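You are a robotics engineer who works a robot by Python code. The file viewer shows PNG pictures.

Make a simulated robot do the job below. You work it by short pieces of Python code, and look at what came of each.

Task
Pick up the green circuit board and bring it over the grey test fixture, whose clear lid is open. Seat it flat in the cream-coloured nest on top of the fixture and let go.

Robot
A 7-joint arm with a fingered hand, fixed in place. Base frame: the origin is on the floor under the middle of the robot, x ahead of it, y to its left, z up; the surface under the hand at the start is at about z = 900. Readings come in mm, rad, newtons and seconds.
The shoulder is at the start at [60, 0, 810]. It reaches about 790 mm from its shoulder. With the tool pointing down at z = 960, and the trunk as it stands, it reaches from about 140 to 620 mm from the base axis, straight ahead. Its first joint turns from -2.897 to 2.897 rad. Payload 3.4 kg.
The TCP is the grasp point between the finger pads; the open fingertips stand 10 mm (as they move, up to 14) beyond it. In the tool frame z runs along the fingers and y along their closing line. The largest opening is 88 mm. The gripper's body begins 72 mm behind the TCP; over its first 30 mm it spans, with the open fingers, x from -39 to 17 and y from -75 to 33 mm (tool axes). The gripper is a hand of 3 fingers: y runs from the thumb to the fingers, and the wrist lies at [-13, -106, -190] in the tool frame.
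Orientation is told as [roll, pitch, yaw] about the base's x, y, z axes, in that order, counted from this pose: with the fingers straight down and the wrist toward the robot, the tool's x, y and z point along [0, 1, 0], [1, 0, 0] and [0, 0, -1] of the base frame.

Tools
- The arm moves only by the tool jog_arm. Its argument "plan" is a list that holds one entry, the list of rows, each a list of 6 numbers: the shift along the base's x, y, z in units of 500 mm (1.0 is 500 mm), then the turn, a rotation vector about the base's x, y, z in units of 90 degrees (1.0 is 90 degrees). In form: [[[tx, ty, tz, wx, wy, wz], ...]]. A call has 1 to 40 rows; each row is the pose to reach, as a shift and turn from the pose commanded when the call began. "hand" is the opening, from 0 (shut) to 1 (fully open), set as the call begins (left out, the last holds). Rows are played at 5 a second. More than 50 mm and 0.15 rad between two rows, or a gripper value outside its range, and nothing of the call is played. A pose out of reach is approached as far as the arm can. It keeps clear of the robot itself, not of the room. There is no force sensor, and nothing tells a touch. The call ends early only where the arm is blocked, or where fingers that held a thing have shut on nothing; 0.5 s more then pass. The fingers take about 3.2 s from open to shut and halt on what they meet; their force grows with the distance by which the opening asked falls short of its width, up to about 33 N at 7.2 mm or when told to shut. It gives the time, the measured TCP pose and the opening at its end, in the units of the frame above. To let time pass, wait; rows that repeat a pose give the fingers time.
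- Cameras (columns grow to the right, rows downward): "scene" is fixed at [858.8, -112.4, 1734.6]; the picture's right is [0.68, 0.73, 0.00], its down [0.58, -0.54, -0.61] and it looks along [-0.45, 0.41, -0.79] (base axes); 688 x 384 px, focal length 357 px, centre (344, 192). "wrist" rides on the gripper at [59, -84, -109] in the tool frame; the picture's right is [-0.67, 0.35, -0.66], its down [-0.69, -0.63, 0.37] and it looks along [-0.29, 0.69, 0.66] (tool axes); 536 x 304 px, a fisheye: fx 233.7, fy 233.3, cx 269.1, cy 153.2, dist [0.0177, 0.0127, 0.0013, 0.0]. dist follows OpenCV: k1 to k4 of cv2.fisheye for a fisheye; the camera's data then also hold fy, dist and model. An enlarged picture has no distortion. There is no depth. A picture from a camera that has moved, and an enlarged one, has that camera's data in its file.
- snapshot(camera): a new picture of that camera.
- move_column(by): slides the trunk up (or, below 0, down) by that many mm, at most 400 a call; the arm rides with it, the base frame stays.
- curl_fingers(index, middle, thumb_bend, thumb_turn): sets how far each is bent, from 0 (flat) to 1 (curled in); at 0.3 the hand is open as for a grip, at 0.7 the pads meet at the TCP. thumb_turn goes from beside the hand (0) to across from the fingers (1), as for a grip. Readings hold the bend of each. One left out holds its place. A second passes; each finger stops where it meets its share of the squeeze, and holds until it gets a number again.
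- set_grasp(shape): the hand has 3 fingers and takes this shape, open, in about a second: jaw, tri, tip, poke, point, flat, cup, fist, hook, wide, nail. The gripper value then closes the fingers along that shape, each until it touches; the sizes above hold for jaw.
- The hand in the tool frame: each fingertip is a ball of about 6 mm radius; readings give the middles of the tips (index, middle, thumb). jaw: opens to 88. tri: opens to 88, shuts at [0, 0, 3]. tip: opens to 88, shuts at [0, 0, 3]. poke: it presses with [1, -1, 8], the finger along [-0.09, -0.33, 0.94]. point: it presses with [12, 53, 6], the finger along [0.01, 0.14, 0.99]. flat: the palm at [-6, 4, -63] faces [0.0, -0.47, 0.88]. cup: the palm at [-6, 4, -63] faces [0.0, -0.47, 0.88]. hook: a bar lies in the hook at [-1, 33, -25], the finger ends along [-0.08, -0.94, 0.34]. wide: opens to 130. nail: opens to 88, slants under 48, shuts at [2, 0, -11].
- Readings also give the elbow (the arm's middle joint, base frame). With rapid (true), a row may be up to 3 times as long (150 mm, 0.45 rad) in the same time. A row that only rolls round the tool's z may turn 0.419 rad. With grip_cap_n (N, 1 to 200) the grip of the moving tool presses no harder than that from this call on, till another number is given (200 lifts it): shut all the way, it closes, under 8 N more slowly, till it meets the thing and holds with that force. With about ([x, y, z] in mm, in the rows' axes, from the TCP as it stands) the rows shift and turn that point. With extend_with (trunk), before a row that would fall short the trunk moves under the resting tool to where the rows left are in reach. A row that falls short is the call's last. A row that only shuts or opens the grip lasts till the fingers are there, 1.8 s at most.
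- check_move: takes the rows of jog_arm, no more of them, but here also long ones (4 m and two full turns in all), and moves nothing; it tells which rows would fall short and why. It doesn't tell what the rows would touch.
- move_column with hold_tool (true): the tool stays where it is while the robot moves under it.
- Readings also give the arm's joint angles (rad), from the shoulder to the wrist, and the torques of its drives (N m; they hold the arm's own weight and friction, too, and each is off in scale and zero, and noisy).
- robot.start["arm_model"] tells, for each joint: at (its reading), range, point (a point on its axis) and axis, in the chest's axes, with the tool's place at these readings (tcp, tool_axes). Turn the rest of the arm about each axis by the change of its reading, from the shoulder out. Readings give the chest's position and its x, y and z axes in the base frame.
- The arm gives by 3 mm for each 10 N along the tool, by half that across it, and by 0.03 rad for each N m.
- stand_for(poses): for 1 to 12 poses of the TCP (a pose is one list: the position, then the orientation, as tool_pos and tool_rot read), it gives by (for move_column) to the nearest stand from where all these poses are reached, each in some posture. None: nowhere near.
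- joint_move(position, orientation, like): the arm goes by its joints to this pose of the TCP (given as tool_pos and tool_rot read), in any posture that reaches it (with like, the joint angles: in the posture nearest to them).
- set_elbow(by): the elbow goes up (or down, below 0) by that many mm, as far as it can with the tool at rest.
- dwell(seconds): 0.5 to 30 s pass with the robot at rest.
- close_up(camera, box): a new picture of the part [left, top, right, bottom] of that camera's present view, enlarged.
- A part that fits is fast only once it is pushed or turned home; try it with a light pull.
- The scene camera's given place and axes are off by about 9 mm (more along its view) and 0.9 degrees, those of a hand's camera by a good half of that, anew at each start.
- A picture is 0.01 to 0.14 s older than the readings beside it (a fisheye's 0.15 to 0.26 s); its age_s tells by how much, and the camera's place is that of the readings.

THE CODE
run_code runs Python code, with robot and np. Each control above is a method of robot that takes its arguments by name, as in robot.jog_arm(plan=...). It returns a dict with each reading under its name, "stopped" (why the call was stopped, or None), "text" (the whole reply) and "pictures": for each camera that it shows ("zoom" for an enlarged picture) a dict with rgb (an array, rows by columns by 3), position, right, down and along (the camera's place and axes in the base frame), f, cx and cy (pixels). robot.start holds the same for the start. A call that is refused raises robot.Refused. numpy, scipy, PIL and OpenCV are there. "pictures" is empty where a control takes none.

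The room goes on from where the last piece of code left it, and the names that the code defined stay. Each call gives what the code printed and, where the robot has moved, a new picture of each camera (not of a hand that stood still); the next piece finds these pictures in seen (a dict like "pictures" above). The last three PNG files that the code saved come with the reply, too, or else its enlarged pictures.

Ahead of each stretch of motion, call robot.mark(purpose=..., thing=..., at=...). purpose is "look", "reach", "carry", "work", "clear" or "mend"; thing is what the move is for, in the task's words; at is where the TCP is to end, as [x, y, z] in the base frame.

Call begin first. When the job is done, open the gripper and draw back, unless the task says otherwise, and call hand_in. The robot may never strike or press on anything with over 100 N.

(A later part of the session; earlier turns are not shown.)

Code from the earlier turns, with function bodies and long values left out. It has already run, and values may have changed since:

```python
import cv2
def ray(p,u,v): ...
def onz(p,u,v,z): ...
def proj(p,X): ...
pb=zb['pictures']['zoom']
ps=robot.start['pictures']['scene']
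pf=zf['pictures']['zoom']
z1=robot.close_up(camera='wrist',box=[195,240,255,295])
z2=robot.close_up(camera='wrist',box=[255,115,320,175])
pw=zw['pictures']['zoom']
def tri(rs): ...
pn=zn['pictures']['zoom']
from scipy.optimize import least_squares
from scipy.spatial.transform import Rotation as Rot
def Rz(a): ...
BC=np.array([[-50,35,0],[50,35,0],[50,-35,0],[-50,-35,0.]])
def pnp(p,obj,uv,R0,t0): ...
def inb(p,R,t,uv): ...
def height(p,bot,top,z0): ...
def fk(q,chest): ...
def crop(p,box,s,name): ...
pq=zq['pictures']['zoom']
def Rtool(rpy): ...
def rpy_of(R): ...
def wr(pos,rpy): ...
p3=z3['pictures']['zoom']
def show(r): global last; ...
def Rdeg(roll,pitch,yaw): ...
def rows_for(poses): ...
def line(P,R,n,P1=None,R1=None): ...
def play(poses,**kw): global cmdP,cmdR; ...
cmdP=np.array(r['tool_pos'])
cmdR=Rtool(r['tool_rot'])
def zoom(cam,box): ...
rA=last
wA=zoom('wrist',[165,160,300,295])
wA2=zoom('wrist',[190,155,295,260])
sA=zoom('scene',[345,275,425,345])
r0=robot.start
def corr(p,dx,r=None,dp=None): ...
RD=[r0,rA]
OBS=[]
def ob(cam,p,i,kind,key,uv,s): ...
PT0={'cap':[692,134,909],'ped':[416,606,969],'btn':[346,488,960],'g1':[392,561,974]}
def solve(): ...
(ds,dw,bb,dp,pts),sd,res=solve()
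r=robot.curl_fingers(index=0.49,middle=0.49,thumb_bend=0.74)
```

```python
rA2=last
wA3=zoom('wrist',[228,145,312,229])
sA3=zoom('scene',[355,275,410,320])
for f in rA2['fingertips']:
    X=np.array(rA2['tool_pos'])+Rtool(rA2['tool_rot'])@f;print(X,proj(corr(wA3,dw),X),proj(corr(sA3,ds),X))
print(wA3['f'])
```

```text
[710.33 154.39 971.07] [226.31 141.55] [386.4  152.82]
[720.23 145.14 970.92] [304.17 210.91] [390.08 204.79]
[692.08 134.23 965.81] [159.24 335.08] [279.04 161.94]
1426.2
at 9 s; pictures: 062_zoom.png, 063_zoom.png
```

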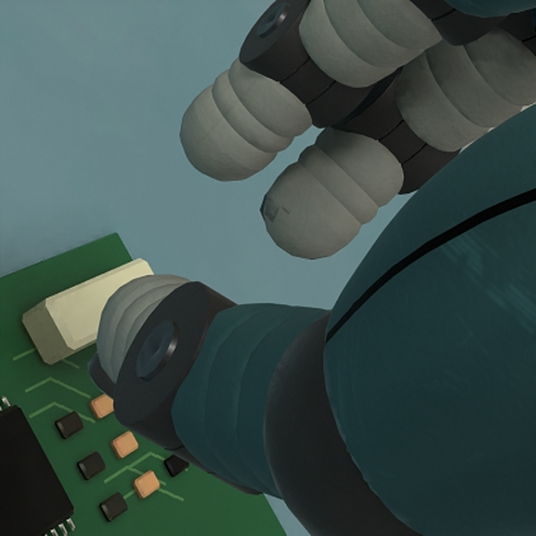

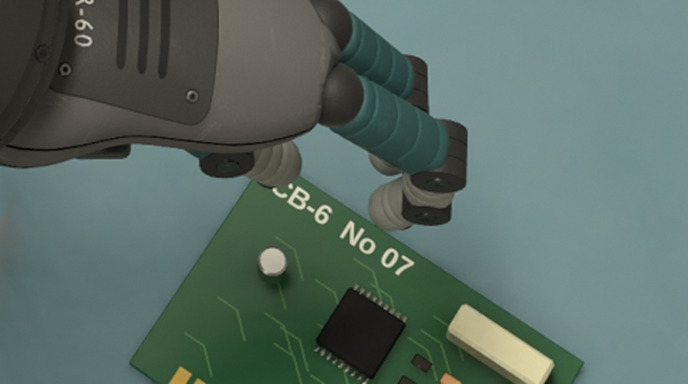

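```python
for k,uv in enumerate([(229,133),(311,208)]): OBS.append(('w',wA3,2,'tip',k,np.array(uv,float),4))
for k,uv in enumerate([(387,155),(389,209),(280,164)]): OBS.append(('s',sA3,2,'tip',k,np.array(uv,float),2))
RD.append(rA2)
Rg=Rdeg(0,-10,42)
G_tool=np.array([-1,13.5,2.])
cap=np.array([697.6,131.5,908.9])
print('cmd',cmdP,'meas',last['tool_pos'])
bias=np.array(last['tool_pos'])-cmdP
tgt=cap+[0,0,7]-Rg@G_tool
robot.mark(purpose='reach',thing='green circuit board',at=[float(x) for x in tgt-[0,0,7]])
r=play(line(tgt-0.6*bias,Rg,7))
rB=last
wB=zoom('wrist',[215,145,299,229]);sB=zoom('scene',[350,280,405,325]);wB2=zoom('wrist',[170,110,340,280])
def tipsb(r): return [np.array(r['tool_pos'])+Rtool(r['tool_rot'])@f for f in r['fingertips']]
for X in tipsb(rB)+[cap]: print(X,proj(corr(wB,dw),X),proj(corr(sB,ds),X))
```

```text
cmd [692. 134. 965.] meas [692.9, 132.0, 966.4]
stopped None | t 10.8 pos [687.8, 123.4, 916.5] rot deg [ 0.11 -9.97 42.17] w 14.5
  bend [0.49, 0.49, 0.76, 1.0] tips [[5.0, 28.2, 2.6], [-8.5, 29.3, 3.0], [2.2, 0.7, 0.8]]
  q [-0.047, 0.902, -0.017, 0.935, 0.764, 0.77, -1.112] tau [0.01, -13.36, 0.55, -5.04, 0.45, -0.28, 0.02] elbow [287.5, 7.4, 1132.1] chest [-0.5, -0.3, 997.4]
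  tips base [[705.4, 146.1, 918.8], [715.3, 136.8, 918.6], [686.9, 125.6, 915.8]]
[705.36 146.06 918.83] [330.35 132.26] [376.14 190.08]
[715.28 136.83 918.6 ] [406.85 200.96] [379.23 240.35]
[686.94 125.59 915.84] [266.29 322.06] [273.52 195.71]
[697.6 131.5 908.9] [270.93 285.6 ] [315.45 218.41]
at 11 s; pictures: scene, wrist, 065_zoom.png, 066_zoom.png, 067_zoom.png
```

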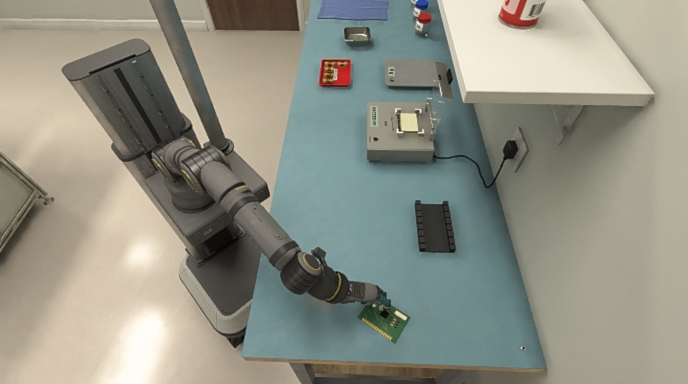

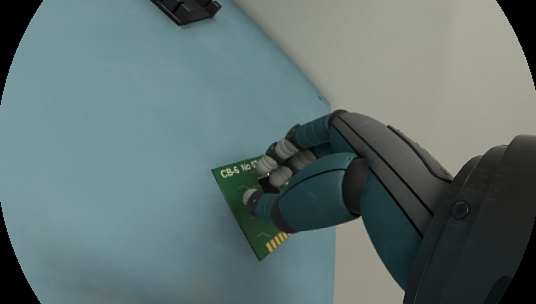

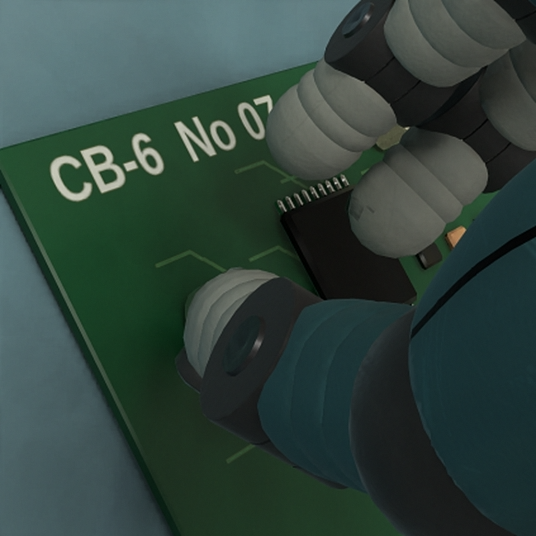

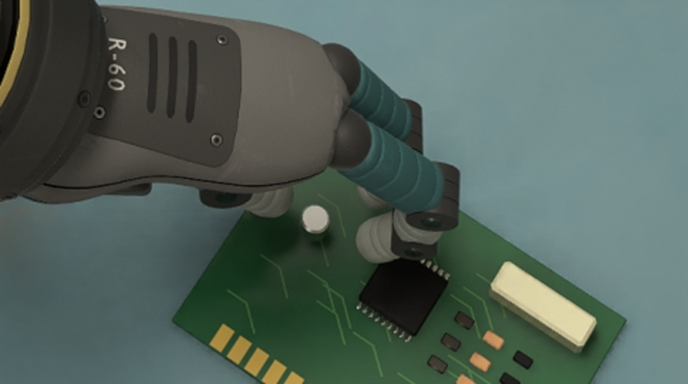

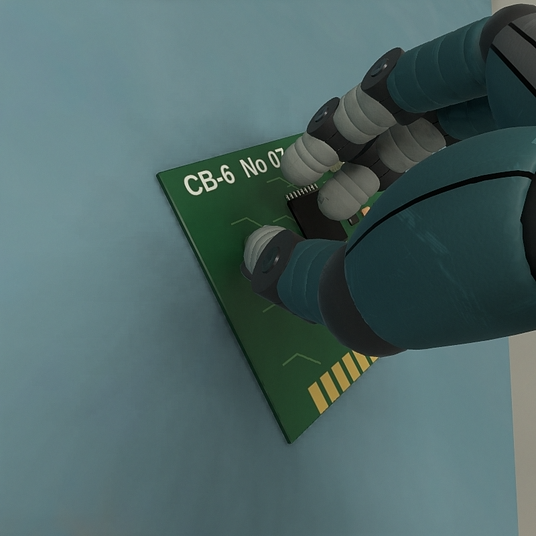

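```python
RD.append(rB)
for k,uv in [(0,(158.5,173)),(3,(291,441.5))]: ob('w',wB2,3,'brd',k,uv,1)
for k,uv in enumerate([(374,190),(378,241),(271,195)]): ob('s',sB,3,'tip',k,uv,2)
(ds,dw,bb,dp,pts),sd,res=solve()
print(ds,dw,bb,dp,pts,sep='\n');print(np.abs(res).max())
for X in tipsb(rB): print(Rz(42).T@(X+dp[3,:3]-pts['cap']),X[2]+dp[3,2]-bb[2])
print(cmdP)
```

```text
[ 0.62  3.02  3.32 -0.77 -0.09  0.05]
[ 6.26 -4.37  1.14 -0.26 -0.3   0.35]
[730.72 130.99 899.86  12.18 100.24  69.8 ]
[[-0.53 -0.29  0.33  0.09  0.04  0.04]
 [-0.52  0.42 -1.61 -0.06  0.1  -0.13]
 [ 0.52 -0.26 -0.2  -0.05  0.08 -0.04]
 [ 0.5   0.13  1.65  0.11 -0.03  0.03]]
{'cap': array([697.55, 131.94, 907.07]), 'ped': array([424.73, 599.98, 967.03]), 'btn': array([354.27, 486.89, 958.39]), 'g1': array([401.06, 555.95, 972.36])}
2.160471869630477
[15.71  5.03 13.41] 20.61483398259611
[16.9  -8.47 13.18] 20.38471807878966
[-11.68   2.14  10.42] 17.621243863607447
[686.25 124.31 914.69]
at 11 s; pictures: none, as the robot has not moved
```

```python
r=play(line(cmdP+Rz(42)@[0.3,0.8,-10],Rg,4),grip_cap_n=12)
rC=last
wC=zoom('wrist',[215,145,299,229]);sC=zoom('scene',[350,280,405,325]);wC2=zoom('wrist',[170,110,340,280])
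for X in tipsb(rC)+[pts['cap']]: print(X,proj(corr(wC,dw),X),proj(corr(sC,ds),X))
```

```text
stopped None | t 12.2 pos [686.0, 124.2, 908.3] rot deg [  0.11 -10.2   42.17] w 13.4
  bend [0.49, 0.49, 0.77, 1.0] tips [[5.0, 28.2, 2.6], [-8.5, 29.3, 3.0], [1.6, 0.4, -1.3]]
  q [-0.042, 0.908, -0.005, 0.956, 0.773, 0.749, -1.134] tau [-0.01, -10.65, -0.09, -3.75, 0.05, -0.33, -0.05] elbow [284.6, 8.4, 1133.0] chest [-1.1, -0.3, 997.5]
  tips base [[703.6, 146.8, 910.7], [713.5, 137.6, 910.5], [685.0, 125.5, 909.7]]
[703.55 146.85 910.74] [325.51 126.4 ] [369.99 193.27]
[713.47 137.62 910.52] [403.03 196.18] [372.98 243.07]
[685.05 125.49 909.65] [274.47 319.28] [266.33 198.31]
[697.55 131.94 907.07] [314.18 261.36] [315.1  218.86]
at 12 s; pictures: scene, wrist, 070_zoom.png, 071_zoom.png, 072_zoom.png
```

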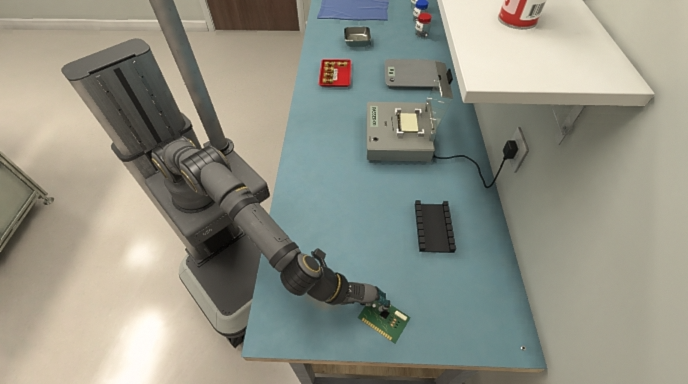

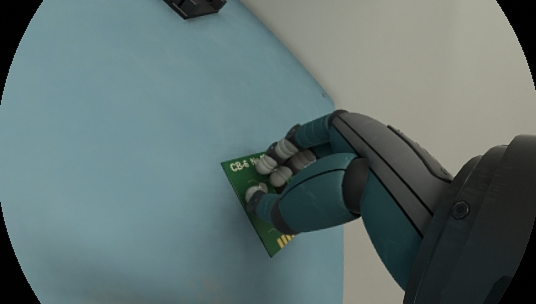

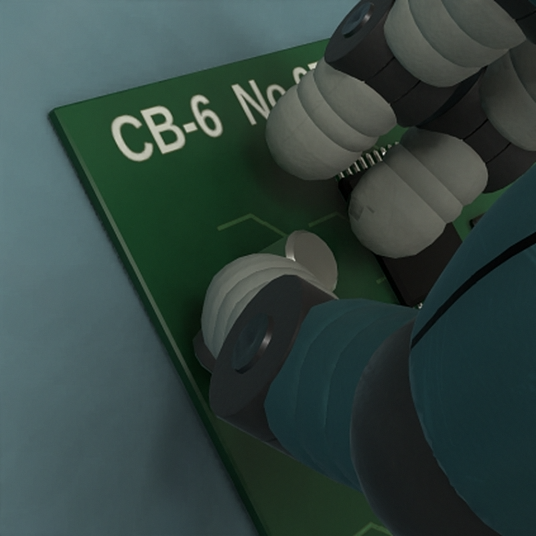

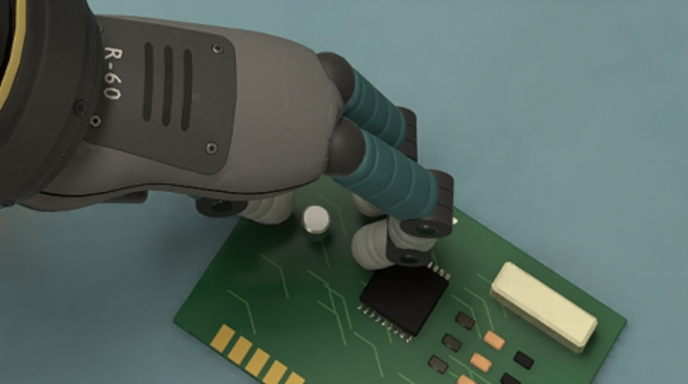

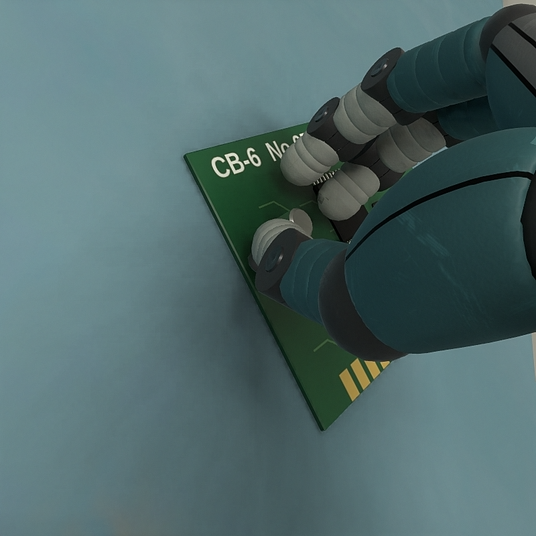

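```python
r=robot.curl_fingers(index=0.68,middle=0.68,thumb_bend=0.755);show(r)
rD=last
wD=zoom('wrist',[215,145,299,229]);sD=zoom('scene',[350,280,405,325])
```

```text
stopped None | t 13.7 pos [688.3, 126.0, 911.4] rot deg [ -0.11 -10.43  42.23] w 2.9
  bend [0.63, 0.61, 0.65, 1.0] tips [[5.5, 12.6, 3.7], [-8.5, 14.4, 5.5], [0.9, -5.4, 0.5]]
  q [-0.042, 0.908, -0.003, 0.949, 0.775, 0.747, -1.134] tau [1.7, -7.87, -1.28, -0.88, -0.92, 0.73, -0.07] elbow [284.6, 8.4, 1133.0] chest [-0.7, 0.0, 997.5]
  tips base [[694.3, 138.8, 910.0], [705.2, 129.9, 908.6], [683.8, 123.2, 909.9]]
at 14 s; pictures: scene, wrist, 075_zoom.png, 076_zoom.png
```

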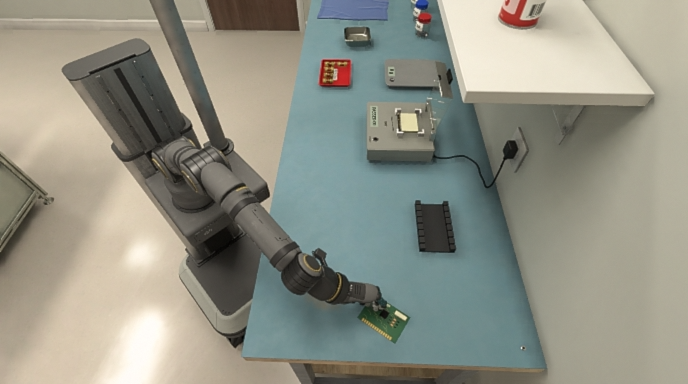

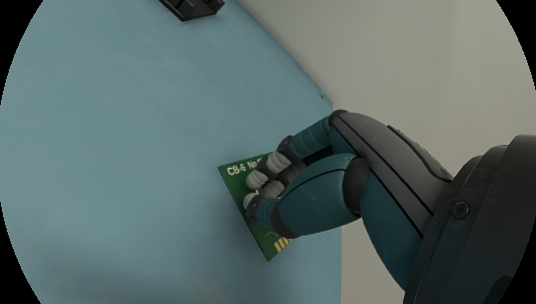

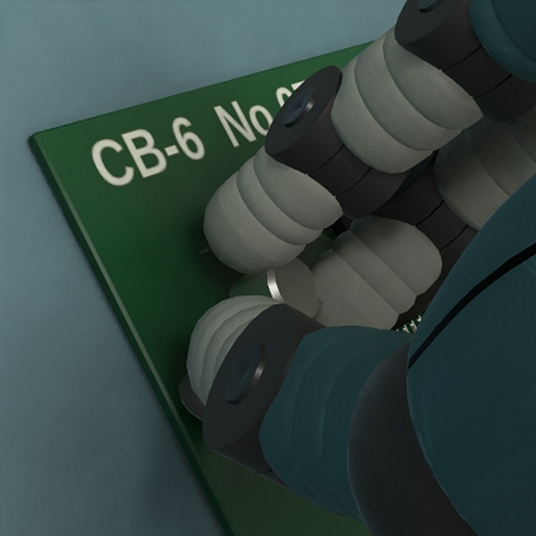

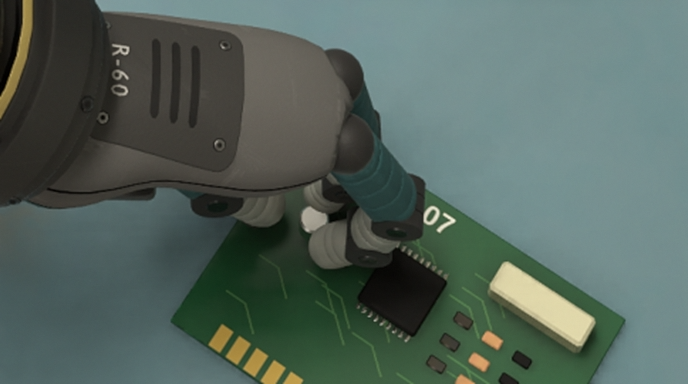

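```python
r=play(line(cmdP+Rz(42)@[0,0,3.5],Rg,2))
rE=last
wE=zoom('wrist',[215,145,299,229]);sE=zoom('scene',[350,280,405,325])
```

```text
stopped None | t 14.7 pos [685.5, 124.8, 910.4] rot deg [  0.06 -10.2   42.  ] w 0.0
  bend [0.65, 0.63, 0.76, 1.0] tips [[6.1, 10.1, 3.7], [-9.3, 13.5, 4.7], [0.9, -1.3, -0.4]]
  q [-0.044, 0.906, -0.007, 0.953, 0.77, 0.75, -1.129] tau [0.4, -11.61, -0.02, -3.69, -0.06, 0.1, 0.0] elbow [287.1, 9.0, 1133.3] chest [-0.7, -0.2, 997.4]
  tips base [[689.3, 136.4, 908.6], [702.2, 127.3, 908.2], [683.9, 124.6, 910.6]]
at 15 s; pictures: scene, wrist, 079_zoom.png, 080_zoom.png
```

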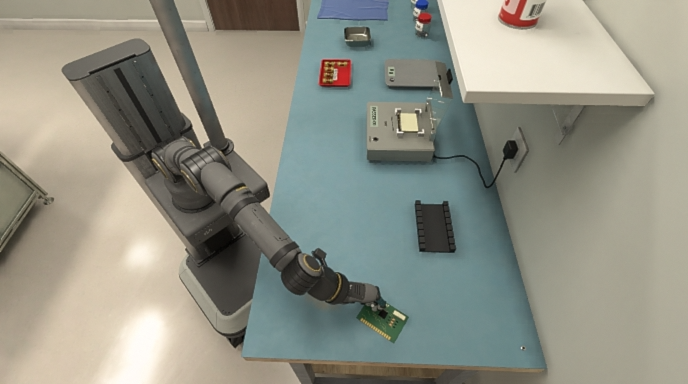

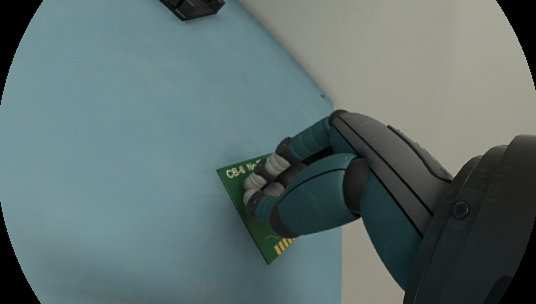

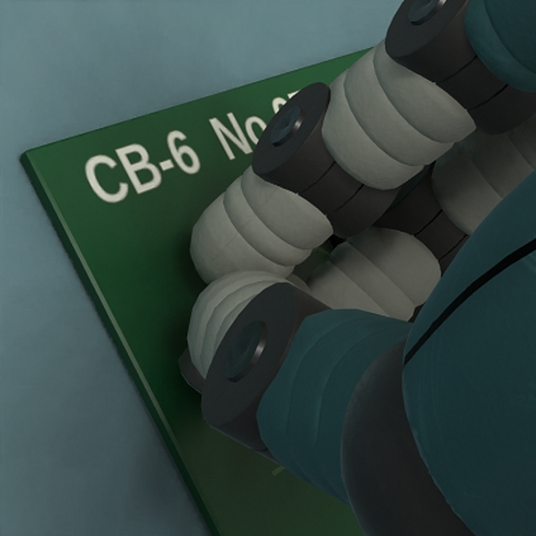

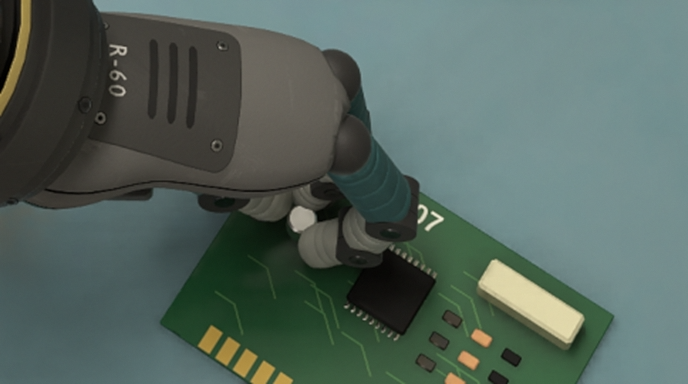

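```python
robot.mark(purpose='carry',thing='green circuit board',at=[575,245,911])
r=play(line(cmdP+[0,0,8],Rg,3))
rF=last
wF=zoom('wrist',[170,110,340,280]);sF=zoom('scene',[345,282,425,346]);wF2=zoom('wrist',[210,155,294,239])
```

```text
stopped None | t 15.7 pos [687.3, 123.4, 916.1] rot deg [  0.06 -10.03  42.17] w 0.0
  bend [0.65, 0.62, 0.73, 1.0] tips [[6.5, 9.7, 3.7], [-9.0, 12.8, 5.0], [1.6, -0.5, -0.1]]
  q [-0.047, 0.897, -0.014, 0.941, 0.759, 0.77, -1.11] tau [-0.17, -13.45, 0.19, -5.16, 0.39, -0.19, 0.08] elbow [285.1, 8.4, 1134.9] chest [-0.5, -0.3, 997.4]
  tips base [[690.5, 135.1, 914.2], [703.3, 125.8, 913.4], [685.8, 124.2, 916.1]]
at 16 s; pictures: scene, wrist, 083_zoom.png, 084_zoom.png, 085_zoom.png
```

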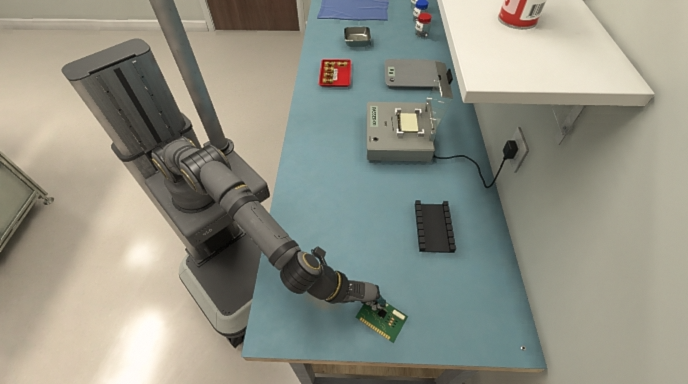

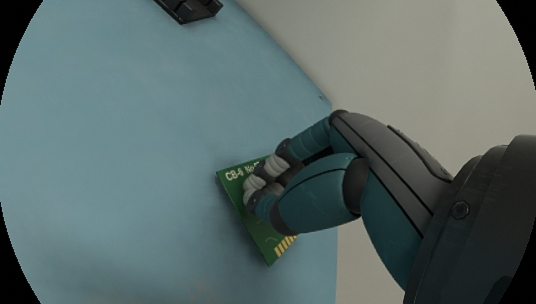

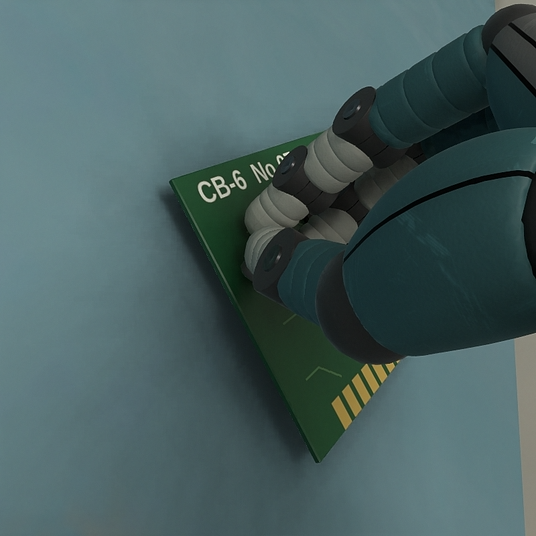

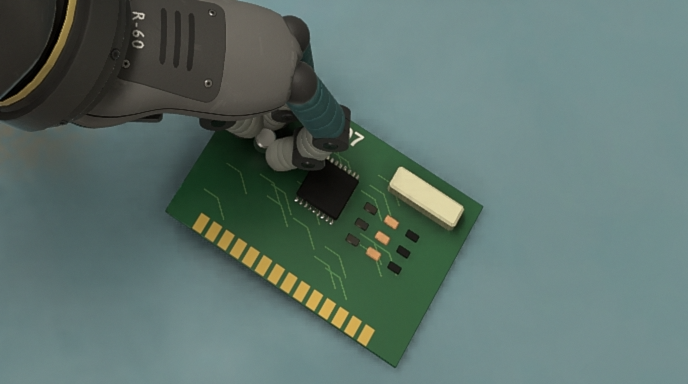

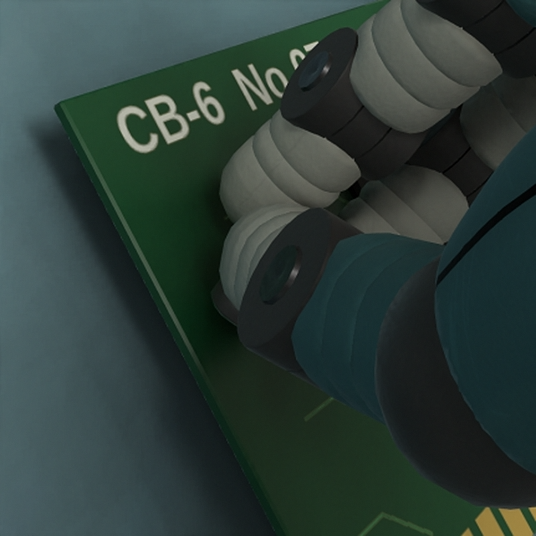

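```python
BCs=BC*[1.002,0.998,1]
def fitboard(obs,R0_,t0):
    def f(x):
        R=Rot.from_rotvec(x[:3]).as_matrix()@R0_
        return np.concatenate([(proj(p,R@X+x[3:6])-np.array(uv)) for p,X,uv in obs])
    s=least_squares(f,np.r_[0,0,0,t0]);R=Rot.from_rotvec(s.x[:3]).as_matrix()@R0_
    print('rpy',Rot.from_matrix(R).as_euler('xyz',degrees=True),'t',s.x[3:6],'res',s.fun)
    print('corners',[(R@c+s.x[3:6]).round(1).tolist() for c in BCs]);return R,s.x[3:6]
w_=corr(wF,dw,rF,dp[3]);s_=corr(sF,ds)
RbF,tbF=fitboard([(w_,BCs[0],(171,180)),(w_,BCs[3],(319,461)),(s_,BCs[1],(483.5,207)),(s_,BCs[2],(395,367)),(s_,BCs[3],(166,210.5))],Rz(12),[728,128,905])
```

```text
rpy [-0.41  3.27 13.69] t [727.47 126.29 907.37] res [-0.6  -0.74  0.22  0.23  0.19 -0.06  0.87  0.84 -1.23  0.11]
corners [[670.6, 148.4, 910.0], [767.8, 172.1, 904.3], [784.4, 104.2, 904.8], [687.2, 80.5, 910.5]]
at 16 s; pictures: none, as the robot has not moved
```

```python
capT=np.array([-3,9.5,3.])
R2=Rdeg(0,-10,-13)
cap2=np.array([602,222,0.])
P2=cap2-R2@capT;P2[2]=cmdP[2]
robot.mark(purpose='carry',thing='green circuit board',at=[float(P2[0]),float(P2[1]),910.])
ps_=line(P2,R2,14)
ps_+=line(P2+[0,0,-7],R2,2,P2,R2)
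c=robot.check_move(plan=[rows_for(ps_)]);print(c['text'])
if 'every row is in reach' in c['text']:
    r=play(ps_)
    rG=last
    wG=zoom('wrist',[170,110,340,280]);c=proj(corr(ps,ds),[620,195,901]);sG=zoom('scene',[c[0]-40,c[1]-32,c[0]+40,c[1]+32])
```

```text
every row is in reach
fingertips at the last pose, as now bent (base frame): [[604.0, 229.0, 908.0], [605.0, 214.0, 907.0], [594.0, 227.0, 910.0]]
stopped None | t 19.3 pos [594.4, 225.7, 911.5] rot deg [  0.29  -9.85 -12.83] w 0.0
  bend [0.65, 0.63, 0.73, 1.0] tips [[5.5, 10.4, 4.2], [-9.0, 12.8, 5.0], [2.6, 1.7, 0.0]]
  q [-1.274, 0.944, -1.15, 1.461, 0.49, 0.536, 0.525] tau [0.06, -9.81, -4.69, -3.36, -0.03, -0.54, -0.01] elbow [152.9, 201.5, 1139.2] chest [-1.0, 1.7, 998.8]
  tips base [[606.3, 228.6, 909.2], [605.5, 214.0, 908.7], [596.6, 227.9, 911.8]]
at 19 s; pictures: scene, wrist, 089_zoom.png, 090_zoom.png
```

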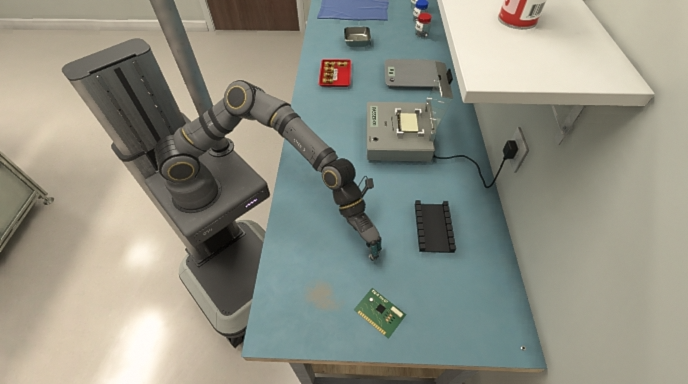

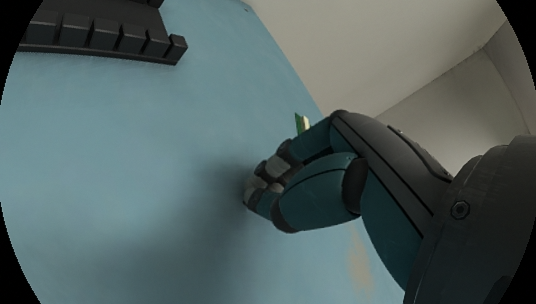

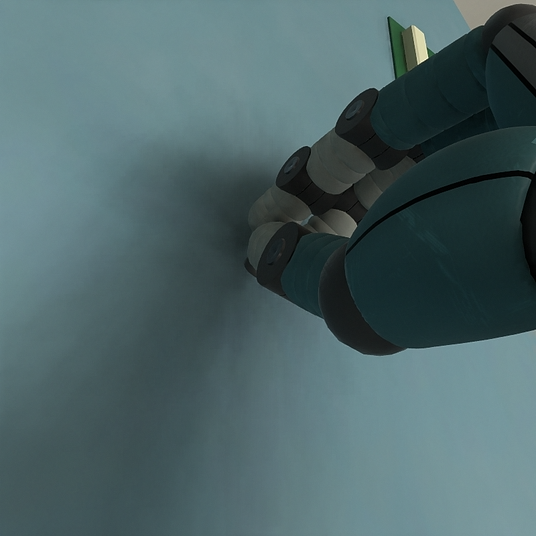

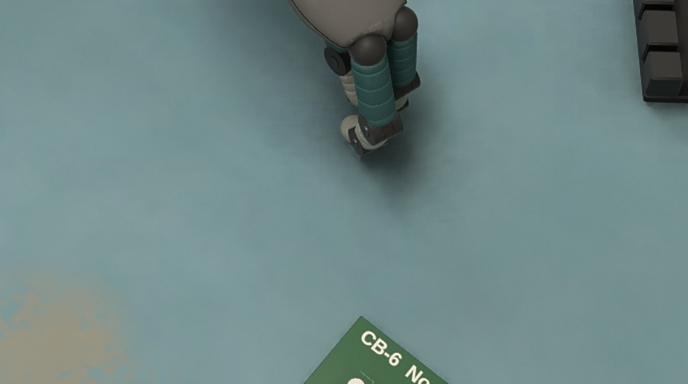

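```python
sH=zoom('scene',[341,280,421,345])
def edgefit(p,A,B,half=5,n=40,t0=0.08,t1=0.92,chan=None,sign=0):
    # subpixel edge points near the image segment A-B
    from scipy.ndimage import map_coordinates,gaussian_filter
    im=gaussian_filter(np.asarray(p['rgb'],float),(0.7,0.7,0));A=np.array(A,float);B=np.array(B,float)
    d=(B-A)/np.linalg.norm(B-A);nn=np.array([-d[1],d[0]]);out=[];ss=np.arange(-half,half+.01,.25)
    for t in np.linspace(t0,t1,n):
        c=A+(B-A)*t;P=c+ss[:,None]*nn
        if P.min()<1 or P[:,0].max()>im.shape[1]-2 or P[:,1].max()>im.shape[0]-2: continue
        v=np.stack([map_coordinates(im[...,k],[P[:,1],P[:,0]],order=1) for k in range(3)],1)
        g=np.linalg.norm(np.gradient(v,axis=0),axis=1);i=g.argmax();w=np.clip(g-0.5*g[i],0,None)*(abs(ss-ss[i])<2)
        out.append(c+nn*(w@ss)/w.sum())
    return np.array(out)
def green_quad(p):
    im=np.asarray(p['rgb']).astype(int)
    m=((im[...,1]-im[...,2])>18).astype(np.uint8)
    m=cv2.morphologyEx(m,cv2.MORPH_CLOSE,np.ones((5,5),np.uint8))
    cs,_=cv2.findContours(m,cv2.RETR_EXTERNAL,cv2.CHAIN_APPROX_NONE)
    c=cv2.convexHull(max(cs,key=cv2.contourArea));return cv2.approxPolyDP(c,8,True)[:,0]
Q=green_quad(sH);print(Q)
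X=np.array([onz(corr(sH,ds),*q,bb[2]) for q in Q]);print(X,X.mean(0))
for i in range(4):
    e=X[(i+1)%4]-X[i];print(np.linalg.norm(e),np.degrees(np.arctan2(e[1],e[0])))
```

```text
[[291  46]
 [493 204]
 [389 345]
 [184 176]]
[[662.27 161.65 899.86]
 [761.08 173.52 899.86]
 [769.28 105.   899.86]
 [670.85  92.67 899.86]] [715.87 133.21 899.86]
99.52132666890269 6.846649703931534
69.0045129087364 -83.173040237086
99.19999829854075 -172.85842069911183
69.51578055301822 97.0930314220712
at 19 s; pictures: 092_zoom.png
```

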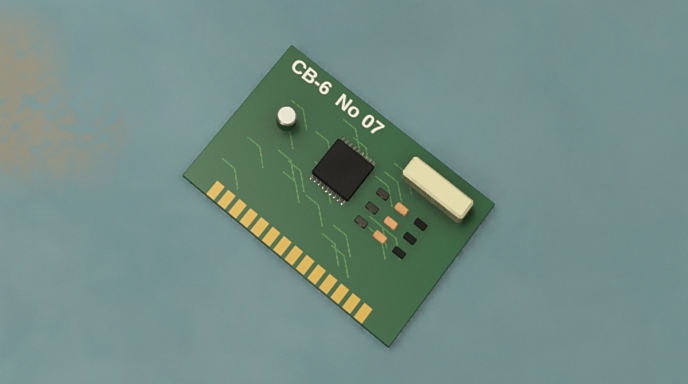

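```python
cap=onz(corr(sH,ds),287,116,907.1);print(cap)
robot.mark(purpose='mend',thing='green circuit board',at=[float(cap[0]),float(cap[1]),900.])
def smooth(keys,n):
    # Bezier through control points; orientation from cmdR to the last key's
    Ps=[cmdP]+[np.array(k,float) for k in keys[0]];R=keys[1];rv=Rot.from_matrix(R@cmdR.T).as_rotvec();out=[]
    from math import comb
    m=len(Ps)-1
    for i in range(1,n+1):
        s=0.5-0.5*np.cos(np.pi*i/n)
        out.append((sum(comb(m,k)*s**k*(1-s)**(m-k)*Ps[k] for k in range(m+1)),Rot.from_rotvec(rv*s).as_matrix()@cmdR))
    return out
Rn=Rdeg(0,0,22)
ps_=smooth(([cmdP+[5,-5,35],[cap[0],cap[1],940]],Rn),10)
c=robot.check_move(plan=[rows_for(ps_)]);print(c['text'])
if 'every row is in reach' in c['text']:
    r=play(ps_)
    r=robot.set_grasp(shape='nail');show(r)
    r=play(line(cmdP+[0,0,-22],Rn,10),hand=0.23)
    rH=last
    wH=zoom('wrist',[225,135,319,229]);sH2=zoom('scene',[348,272,403,317]);wH2=zoom('wrist',[160,120,330,290])
```

```text
[683.17 137.41 907.1 ]
every row is in reach
fingertips at the last pose, as now bent (base frame): [[691.0, 144.0, 937.0], [699.0, 132.0, 936.0], [684.0, 138.0, 941.0]]
stopped None | t 21.9 pos [683.0, 135.0, 939.6] rot deg [ 0.11  0.34 22.23] w 0.0
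  bend [0.65, 0.63, 0.73, 1.0] tips [[5.5, 10.4, 4.2], [-9.0, 12.8, 5.0], [2.6, 1.7, 0.0]]
  q [-0.361, 0.942, -0.499, 0.792, 0.686, 0.894, -0.485] tau [0.58, -12.44, -1.34, -5.09, 0.3, -0.42, 0.01] elbow [280.3, 65.0, 1129.7] chest [-0.6, 1.3, 998.7]
  tips base [[690.5, 144.0, 935.3], [698.2, 131.5, 934.5], [683.6, 138.0, 939.6]]
stopped None | t 22.8 pos [683.1, 134.9, 939.6] rot deg [ 0.29  0.17 22.  ] w 78.0
  bend [0.32, 0.92, 0.36, 0.99] tips [[0.9, 45.7, 2.9], [-6.9, -3.1, -37.8], [0.0, -47.8, 2.3]]
  q [-0.361, 0.942, -0.499, 0.794, 0.688, 0.89, -0.485] tau [0.07, -12.81, -1.57, -4.99, 0.21, -0.33, 0.03] elbow [280.3, 65.0, 1129.7] chest [-0.6, 1.3, 998.7]
  tips base [[725.1, 152.9, 936.6], [683.0, 127.2, 977.4], [638.8, 117.0, 937.4]]
stopped None | t 26.7 pos [684.2, 136.3, 920.1] rot deg [ 0.29  0.17 22.  ] w 20.7
  bend [0.71, 0.93, 0.5, 1.0] tips [[2.3, 16.1, -10.8], [-7.0, -3.1, -39.0], [1.2, -17.0, -12.4]]
  q [-0.367, 0.951, -0.48, 0.845, 0.695, 0.834, -0.513] tau [0.18, -13.41, -1.19, -4.54, 0.26, -0.42, 0.01] elbow [279.5, 66.7, 1129.2] chest [-0.6, 1.3, 998.7]
  tips base [[698.3, 144.4, 930.9], [684.1, 128.5, 959.1], [668.0, 131.0, 932.6]]
at 27 s; pictures: scene, wrist, 097_zoom.png, 098_zoom.png, 099_zoom.png
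```

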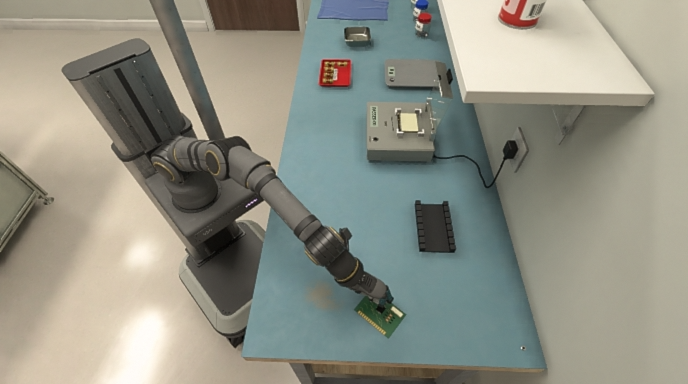

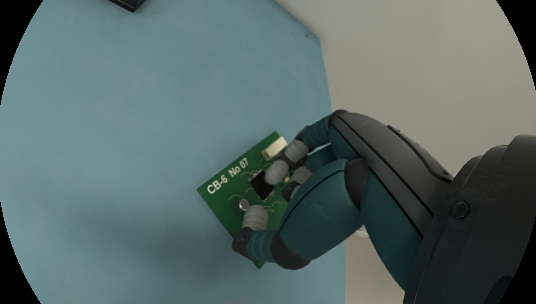

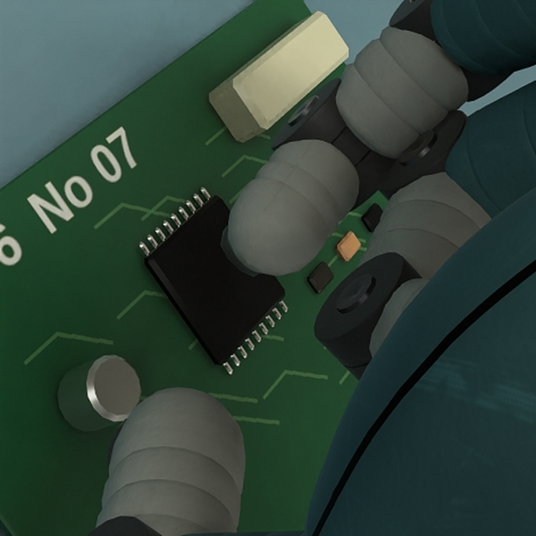

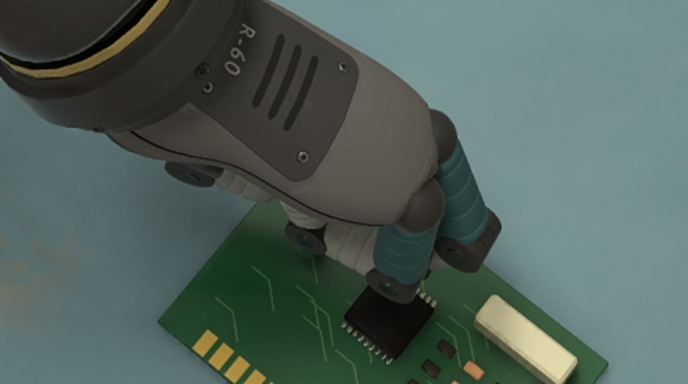

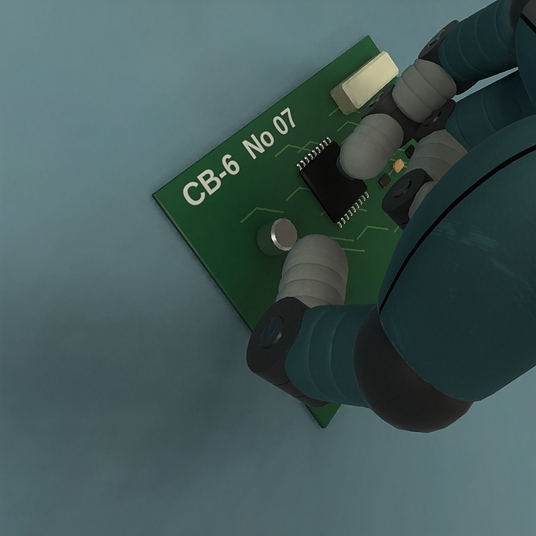

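```python
w_=corr(wH2,dw)
capB=np.array([-32.15,7.85,7.1])
RbH,tbH=fitboard([(w_,BCs[0],(153.5,195)),(w_,BCs[1],(369,36)),(w_,BCs[3],(325,426.5)),(corr(wH,dw),capB,(114,388)),(corr(sH,ds),BCs[0],(291,45.5)),(corr(sH,ds),BCs[1],(494.5,204.5)),(corr(sH,ds),BCs[2],(389,346.5)),(corr(sH,ds),BCs[3],(183,175.5))],Rz(7),[716,133,900])
print(RbH@capB+tbH)
for X in tipsb(rH): print(X,proj(corr(wH,dw),X))
print(cmdP)
```

```text
rpy [-0.54 -0.41  6.88] t [715.92 132.73 900.22] res [-0.34 -0.78 -0.16 -0.94  0.22 -0.18 -0.04 -0.24 -0.98  0.68 -0.8   0.04
 -0.35  0.59 -0.99  0.3 ]
corners [[662.0, 161.4, 899.5], [761.5, 173.4, 900.2], [769.8, 104.1, 900.9], [670.4, 92.0, 900.2]]
[683.01 136.73 907.01]
[698.32 144.43 930.86] [283.72 221.87]
[684.13 128.51 959.07] [480.95 338.68]
[668.05 131.   932.56] [190.74 458.33]
[683.17 137.41 918.  ]
at 27 s; pictures: none, as the robot has not moved
```

```python
Rn=Rdeg(0,-1.5,22)
r=play(line(cmdP+[0.5,-0.6,-24.5],Rn,6),hand=0.17)
rI=last
wI=zoom('wrist',[225,145,319,239]);sI=zoom('scene',[348,272,403,317])
```

```text
stopped None | t 28.4 pos [685.7, 135.2, 897.5] rot deg [ 0.17 -1.26 22.  ] w 16.2
  bend [0.72, 0.93, 0.5, 1.0] tips [[2.5, 14.1, -11.0], [-7.1, -2.6, -39.6], [3.2, -14.1, -11.8]]
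  q [-0.365, 0.939, -0.44, 0.944, 0.724, 0.724, -0.581] tau [0.68, -10.77, -1.19, -3.29, -0.02, -0.19, -0.03] elbow [279.3, 65.7, 1128.4] chest [-1.1, 1.3, 998.8]
  tips base [[697.6, 142.7, 908.8], [685.2, 127.2, 937.0], [671.2, 132.8, 909.0]]
at 28 s; pictures: scene, wrist, 102_zoom.png, 103_zoom.png
```

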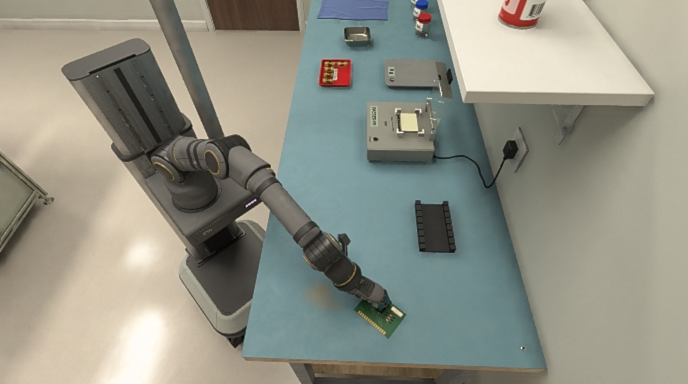

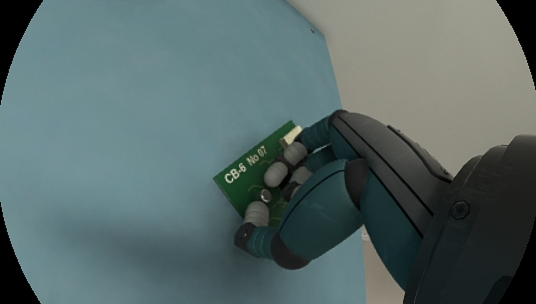

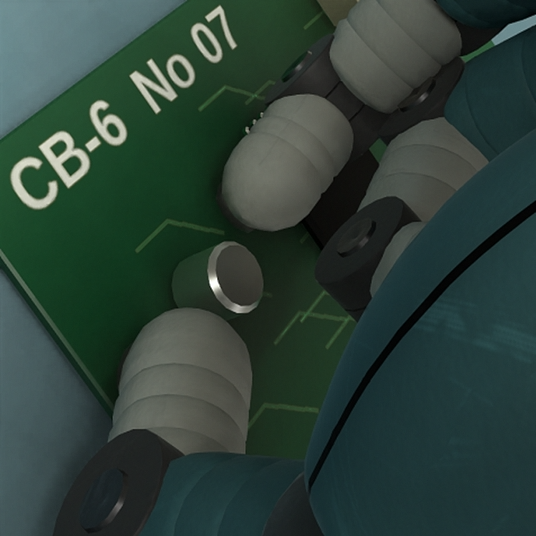

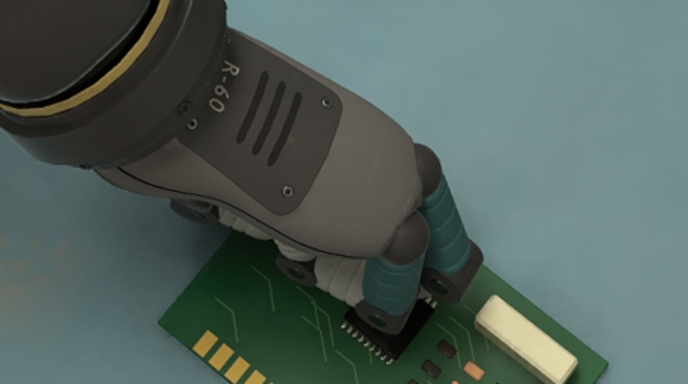

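```python
r=play([(cmdP+[0,0,0.5],Rn)],hand=0.0,grip_cap_n=12)
rJ=last
wJ=zoom('wrist',[225,145,319,239]);sJ=zoom('scene',[341,280,421,345])
```

```text
stopped None | t 30.0 pos [686.1, 135.6, 897.3] rot deg [ 0.17 -1.26 22.  ] w 3.9
  bend [0.75, 0.98, 0.5, 1.0] tips [[6.9, 4.7, -11.1], [-6.3, -3.1, -45.5], [1.8, -10.0, -11.7]]
  q [-0.365, 0.941, -0.44, 0.941, 0.723, 0.726, -0.578] tau [-0.53, -11.62, -1.09, -3.71, 0.16, -0.06, 0.03] elbow [279.3, 65.7, 1128.4] chest [-0.9, 1.2, 998.7]
  tips base [[687.7, 143.6, 908.5], [684.7, 128.1, 942.7], [675.9, 133.4, 908.8]]
at 30 s; pictures: scene, wrist, 106_zoom.png, 107_zoom.png
```

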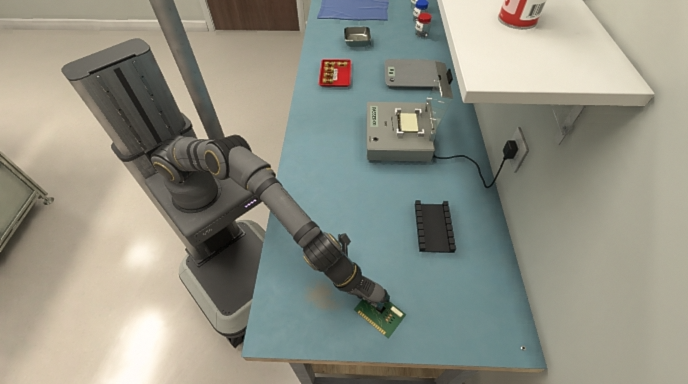

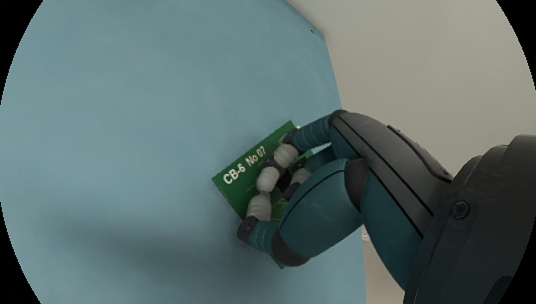

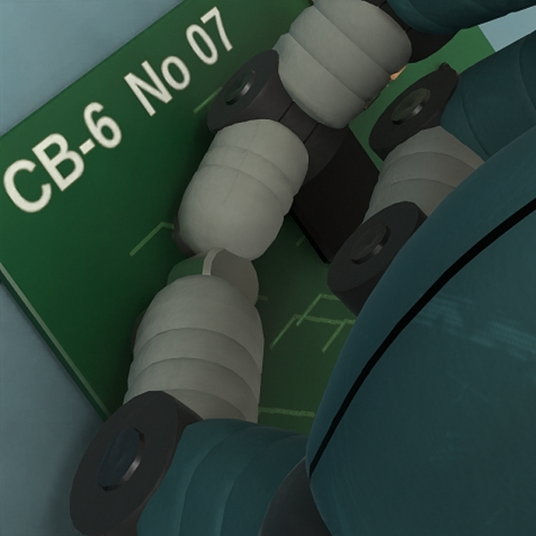

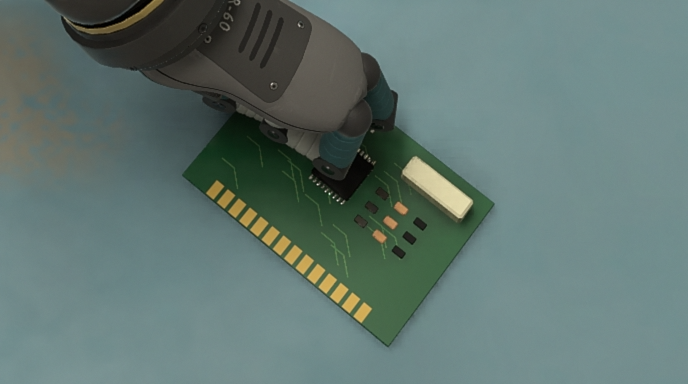

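```python
R2=Rdeg(0,-1.5,-20)
P2=np.array([592,160,cmdP[2]+1.5])
robot.mark(purpose='carry',thing='green circuit board',at=[float(x) for x in P2])
P1=cmdP+[0,0,1.5]
ps_=[(P1,cmdR)]+line(P2,R2,13,P1,cmdR)
c=robot.check_move(plan=[rows_for(ps_)]);print(c['text'])
if 'every row is in reach' in c['text']:
    r=play(ps_)
    rK=last
    wK=zoom('wrist',[225,145,319,239]);c=proj(corr(ps,ds),[612,135,901]);sK=zoom('scene',[c[0]-40,c[1]-32,c[0]+40,c[1]+32])
```

```text
every row is in reach
fingertips at the last pose, as now bent (base frame): [[599.0, 163.0, 908.0], [586.0, 153.0, 941.0], [584.0, 164.0, 908.0]]
stopped stopped in row 8: the held thing left the tool; the commanded pose is now the measured one | t 32.1 pos [634.1, 148.5, 896.2] rot deg [ 0.29 -1.38 -0.52] w 0.1
  bend [0.76, 0.99, 0.52, 1.0] tips [[3.9, 3.3, -10.2], [-6.8, -1.3, -47.1], [2.1, -6.7, -11.5]]
  q [-0.766, 0.791, -0.75, 1.346, 0.576, 0.543, -0.035] tau [-0.24, -11.29, -3.13, -4.28, 0.0, -0.4, 0.06] elbow [224.1, 122.3, 1165.6] chest [-0.8, 1.4, 998.7]
  tips base [[637.2, 152.3, 906.5], [631.6, 141.5, 943.2], [627.1, 150.6, 907.5]]
time: 32.1
tool_pos: [634.1, 148.5, 896.2]
tool_rot: [0.005, -0.024, -0.009]
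gripper_width: 0.1
shape: nail
bend: [0.76, 0.99, 0.52, 1.0]
fingertips: [[3.9, 3.3, -10.2], [-6.8, -1.3, -47.1], [2.1, -6.7, -11.5]]
joint angles: [-0.766, 0.791, -0.75, 1.346, 0.576, 0.543, -0.035]
joint torques: [-0.24, -11.29, -3.13, -4.28, 0.0, -0.4, 0.06]
elbow: [224.1, 122.3, 1165.6]
joints allow a turn about the tool's z of: [1.047, -1.396]
trunk travel left (down, up): [-473.0, 117.0]
chest position: [-0.8, 1.4, 998.7]
chest axes: [[1.0, 0.0, 0.0], [0.0, 1.0, -0.0009], [0.0, 0.0009, 1.0]]
stopped in row 8: the held thing left the tool; the commanded pose is now the measured one
at 32 s; pictures: scene, wrist, 111_zoom.png, 112_zoom.png
```

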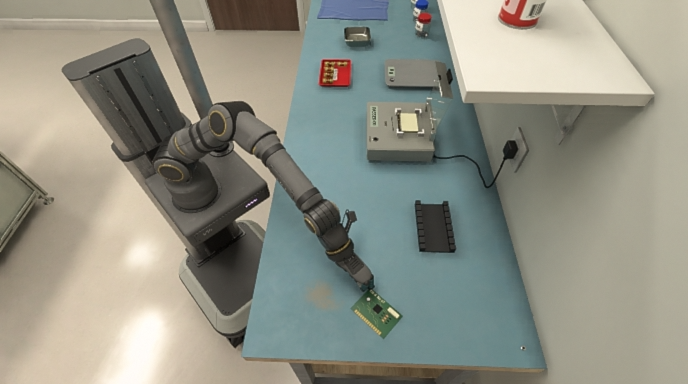

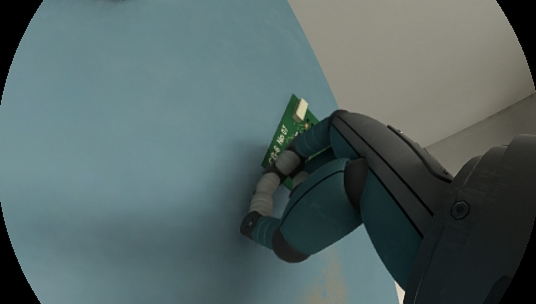

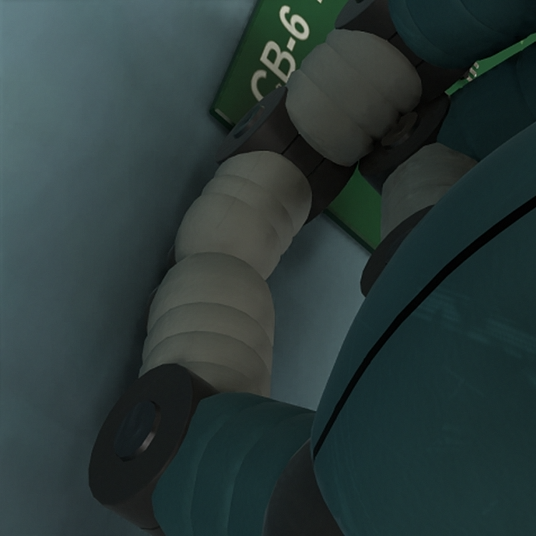

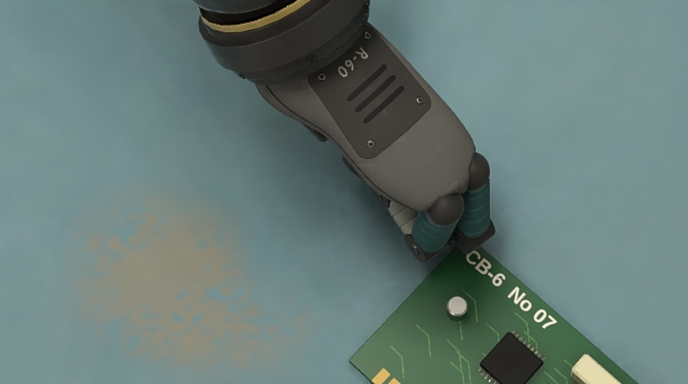

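```python
cmdP=np.array(last['tool_pos']);cmdR=Rtool(last['tool_rot'])
sL=zoom('scene',[337,280,417,345])
print(green_quad(sL))
# part geometry from the earlier close wrist view
w_=corr(wH,dw)
def onb(p,R,t,uv,h=0):
    o,d=inb(p,R,t,uv);return o+d*(h-o[2])/d[2]
crop(wH,(125,170,305,390),5,'a.png');crop(wH,(190,0,370,160),5,'b.png');crop(sH,(295,125,485,235),5,'c.png')
```

```text
[[273  79]
 [330  68]
 [496 212]
 [383 348]
 [189 168]]
at 32 s; pictures: a.png, b.png, c.png
```

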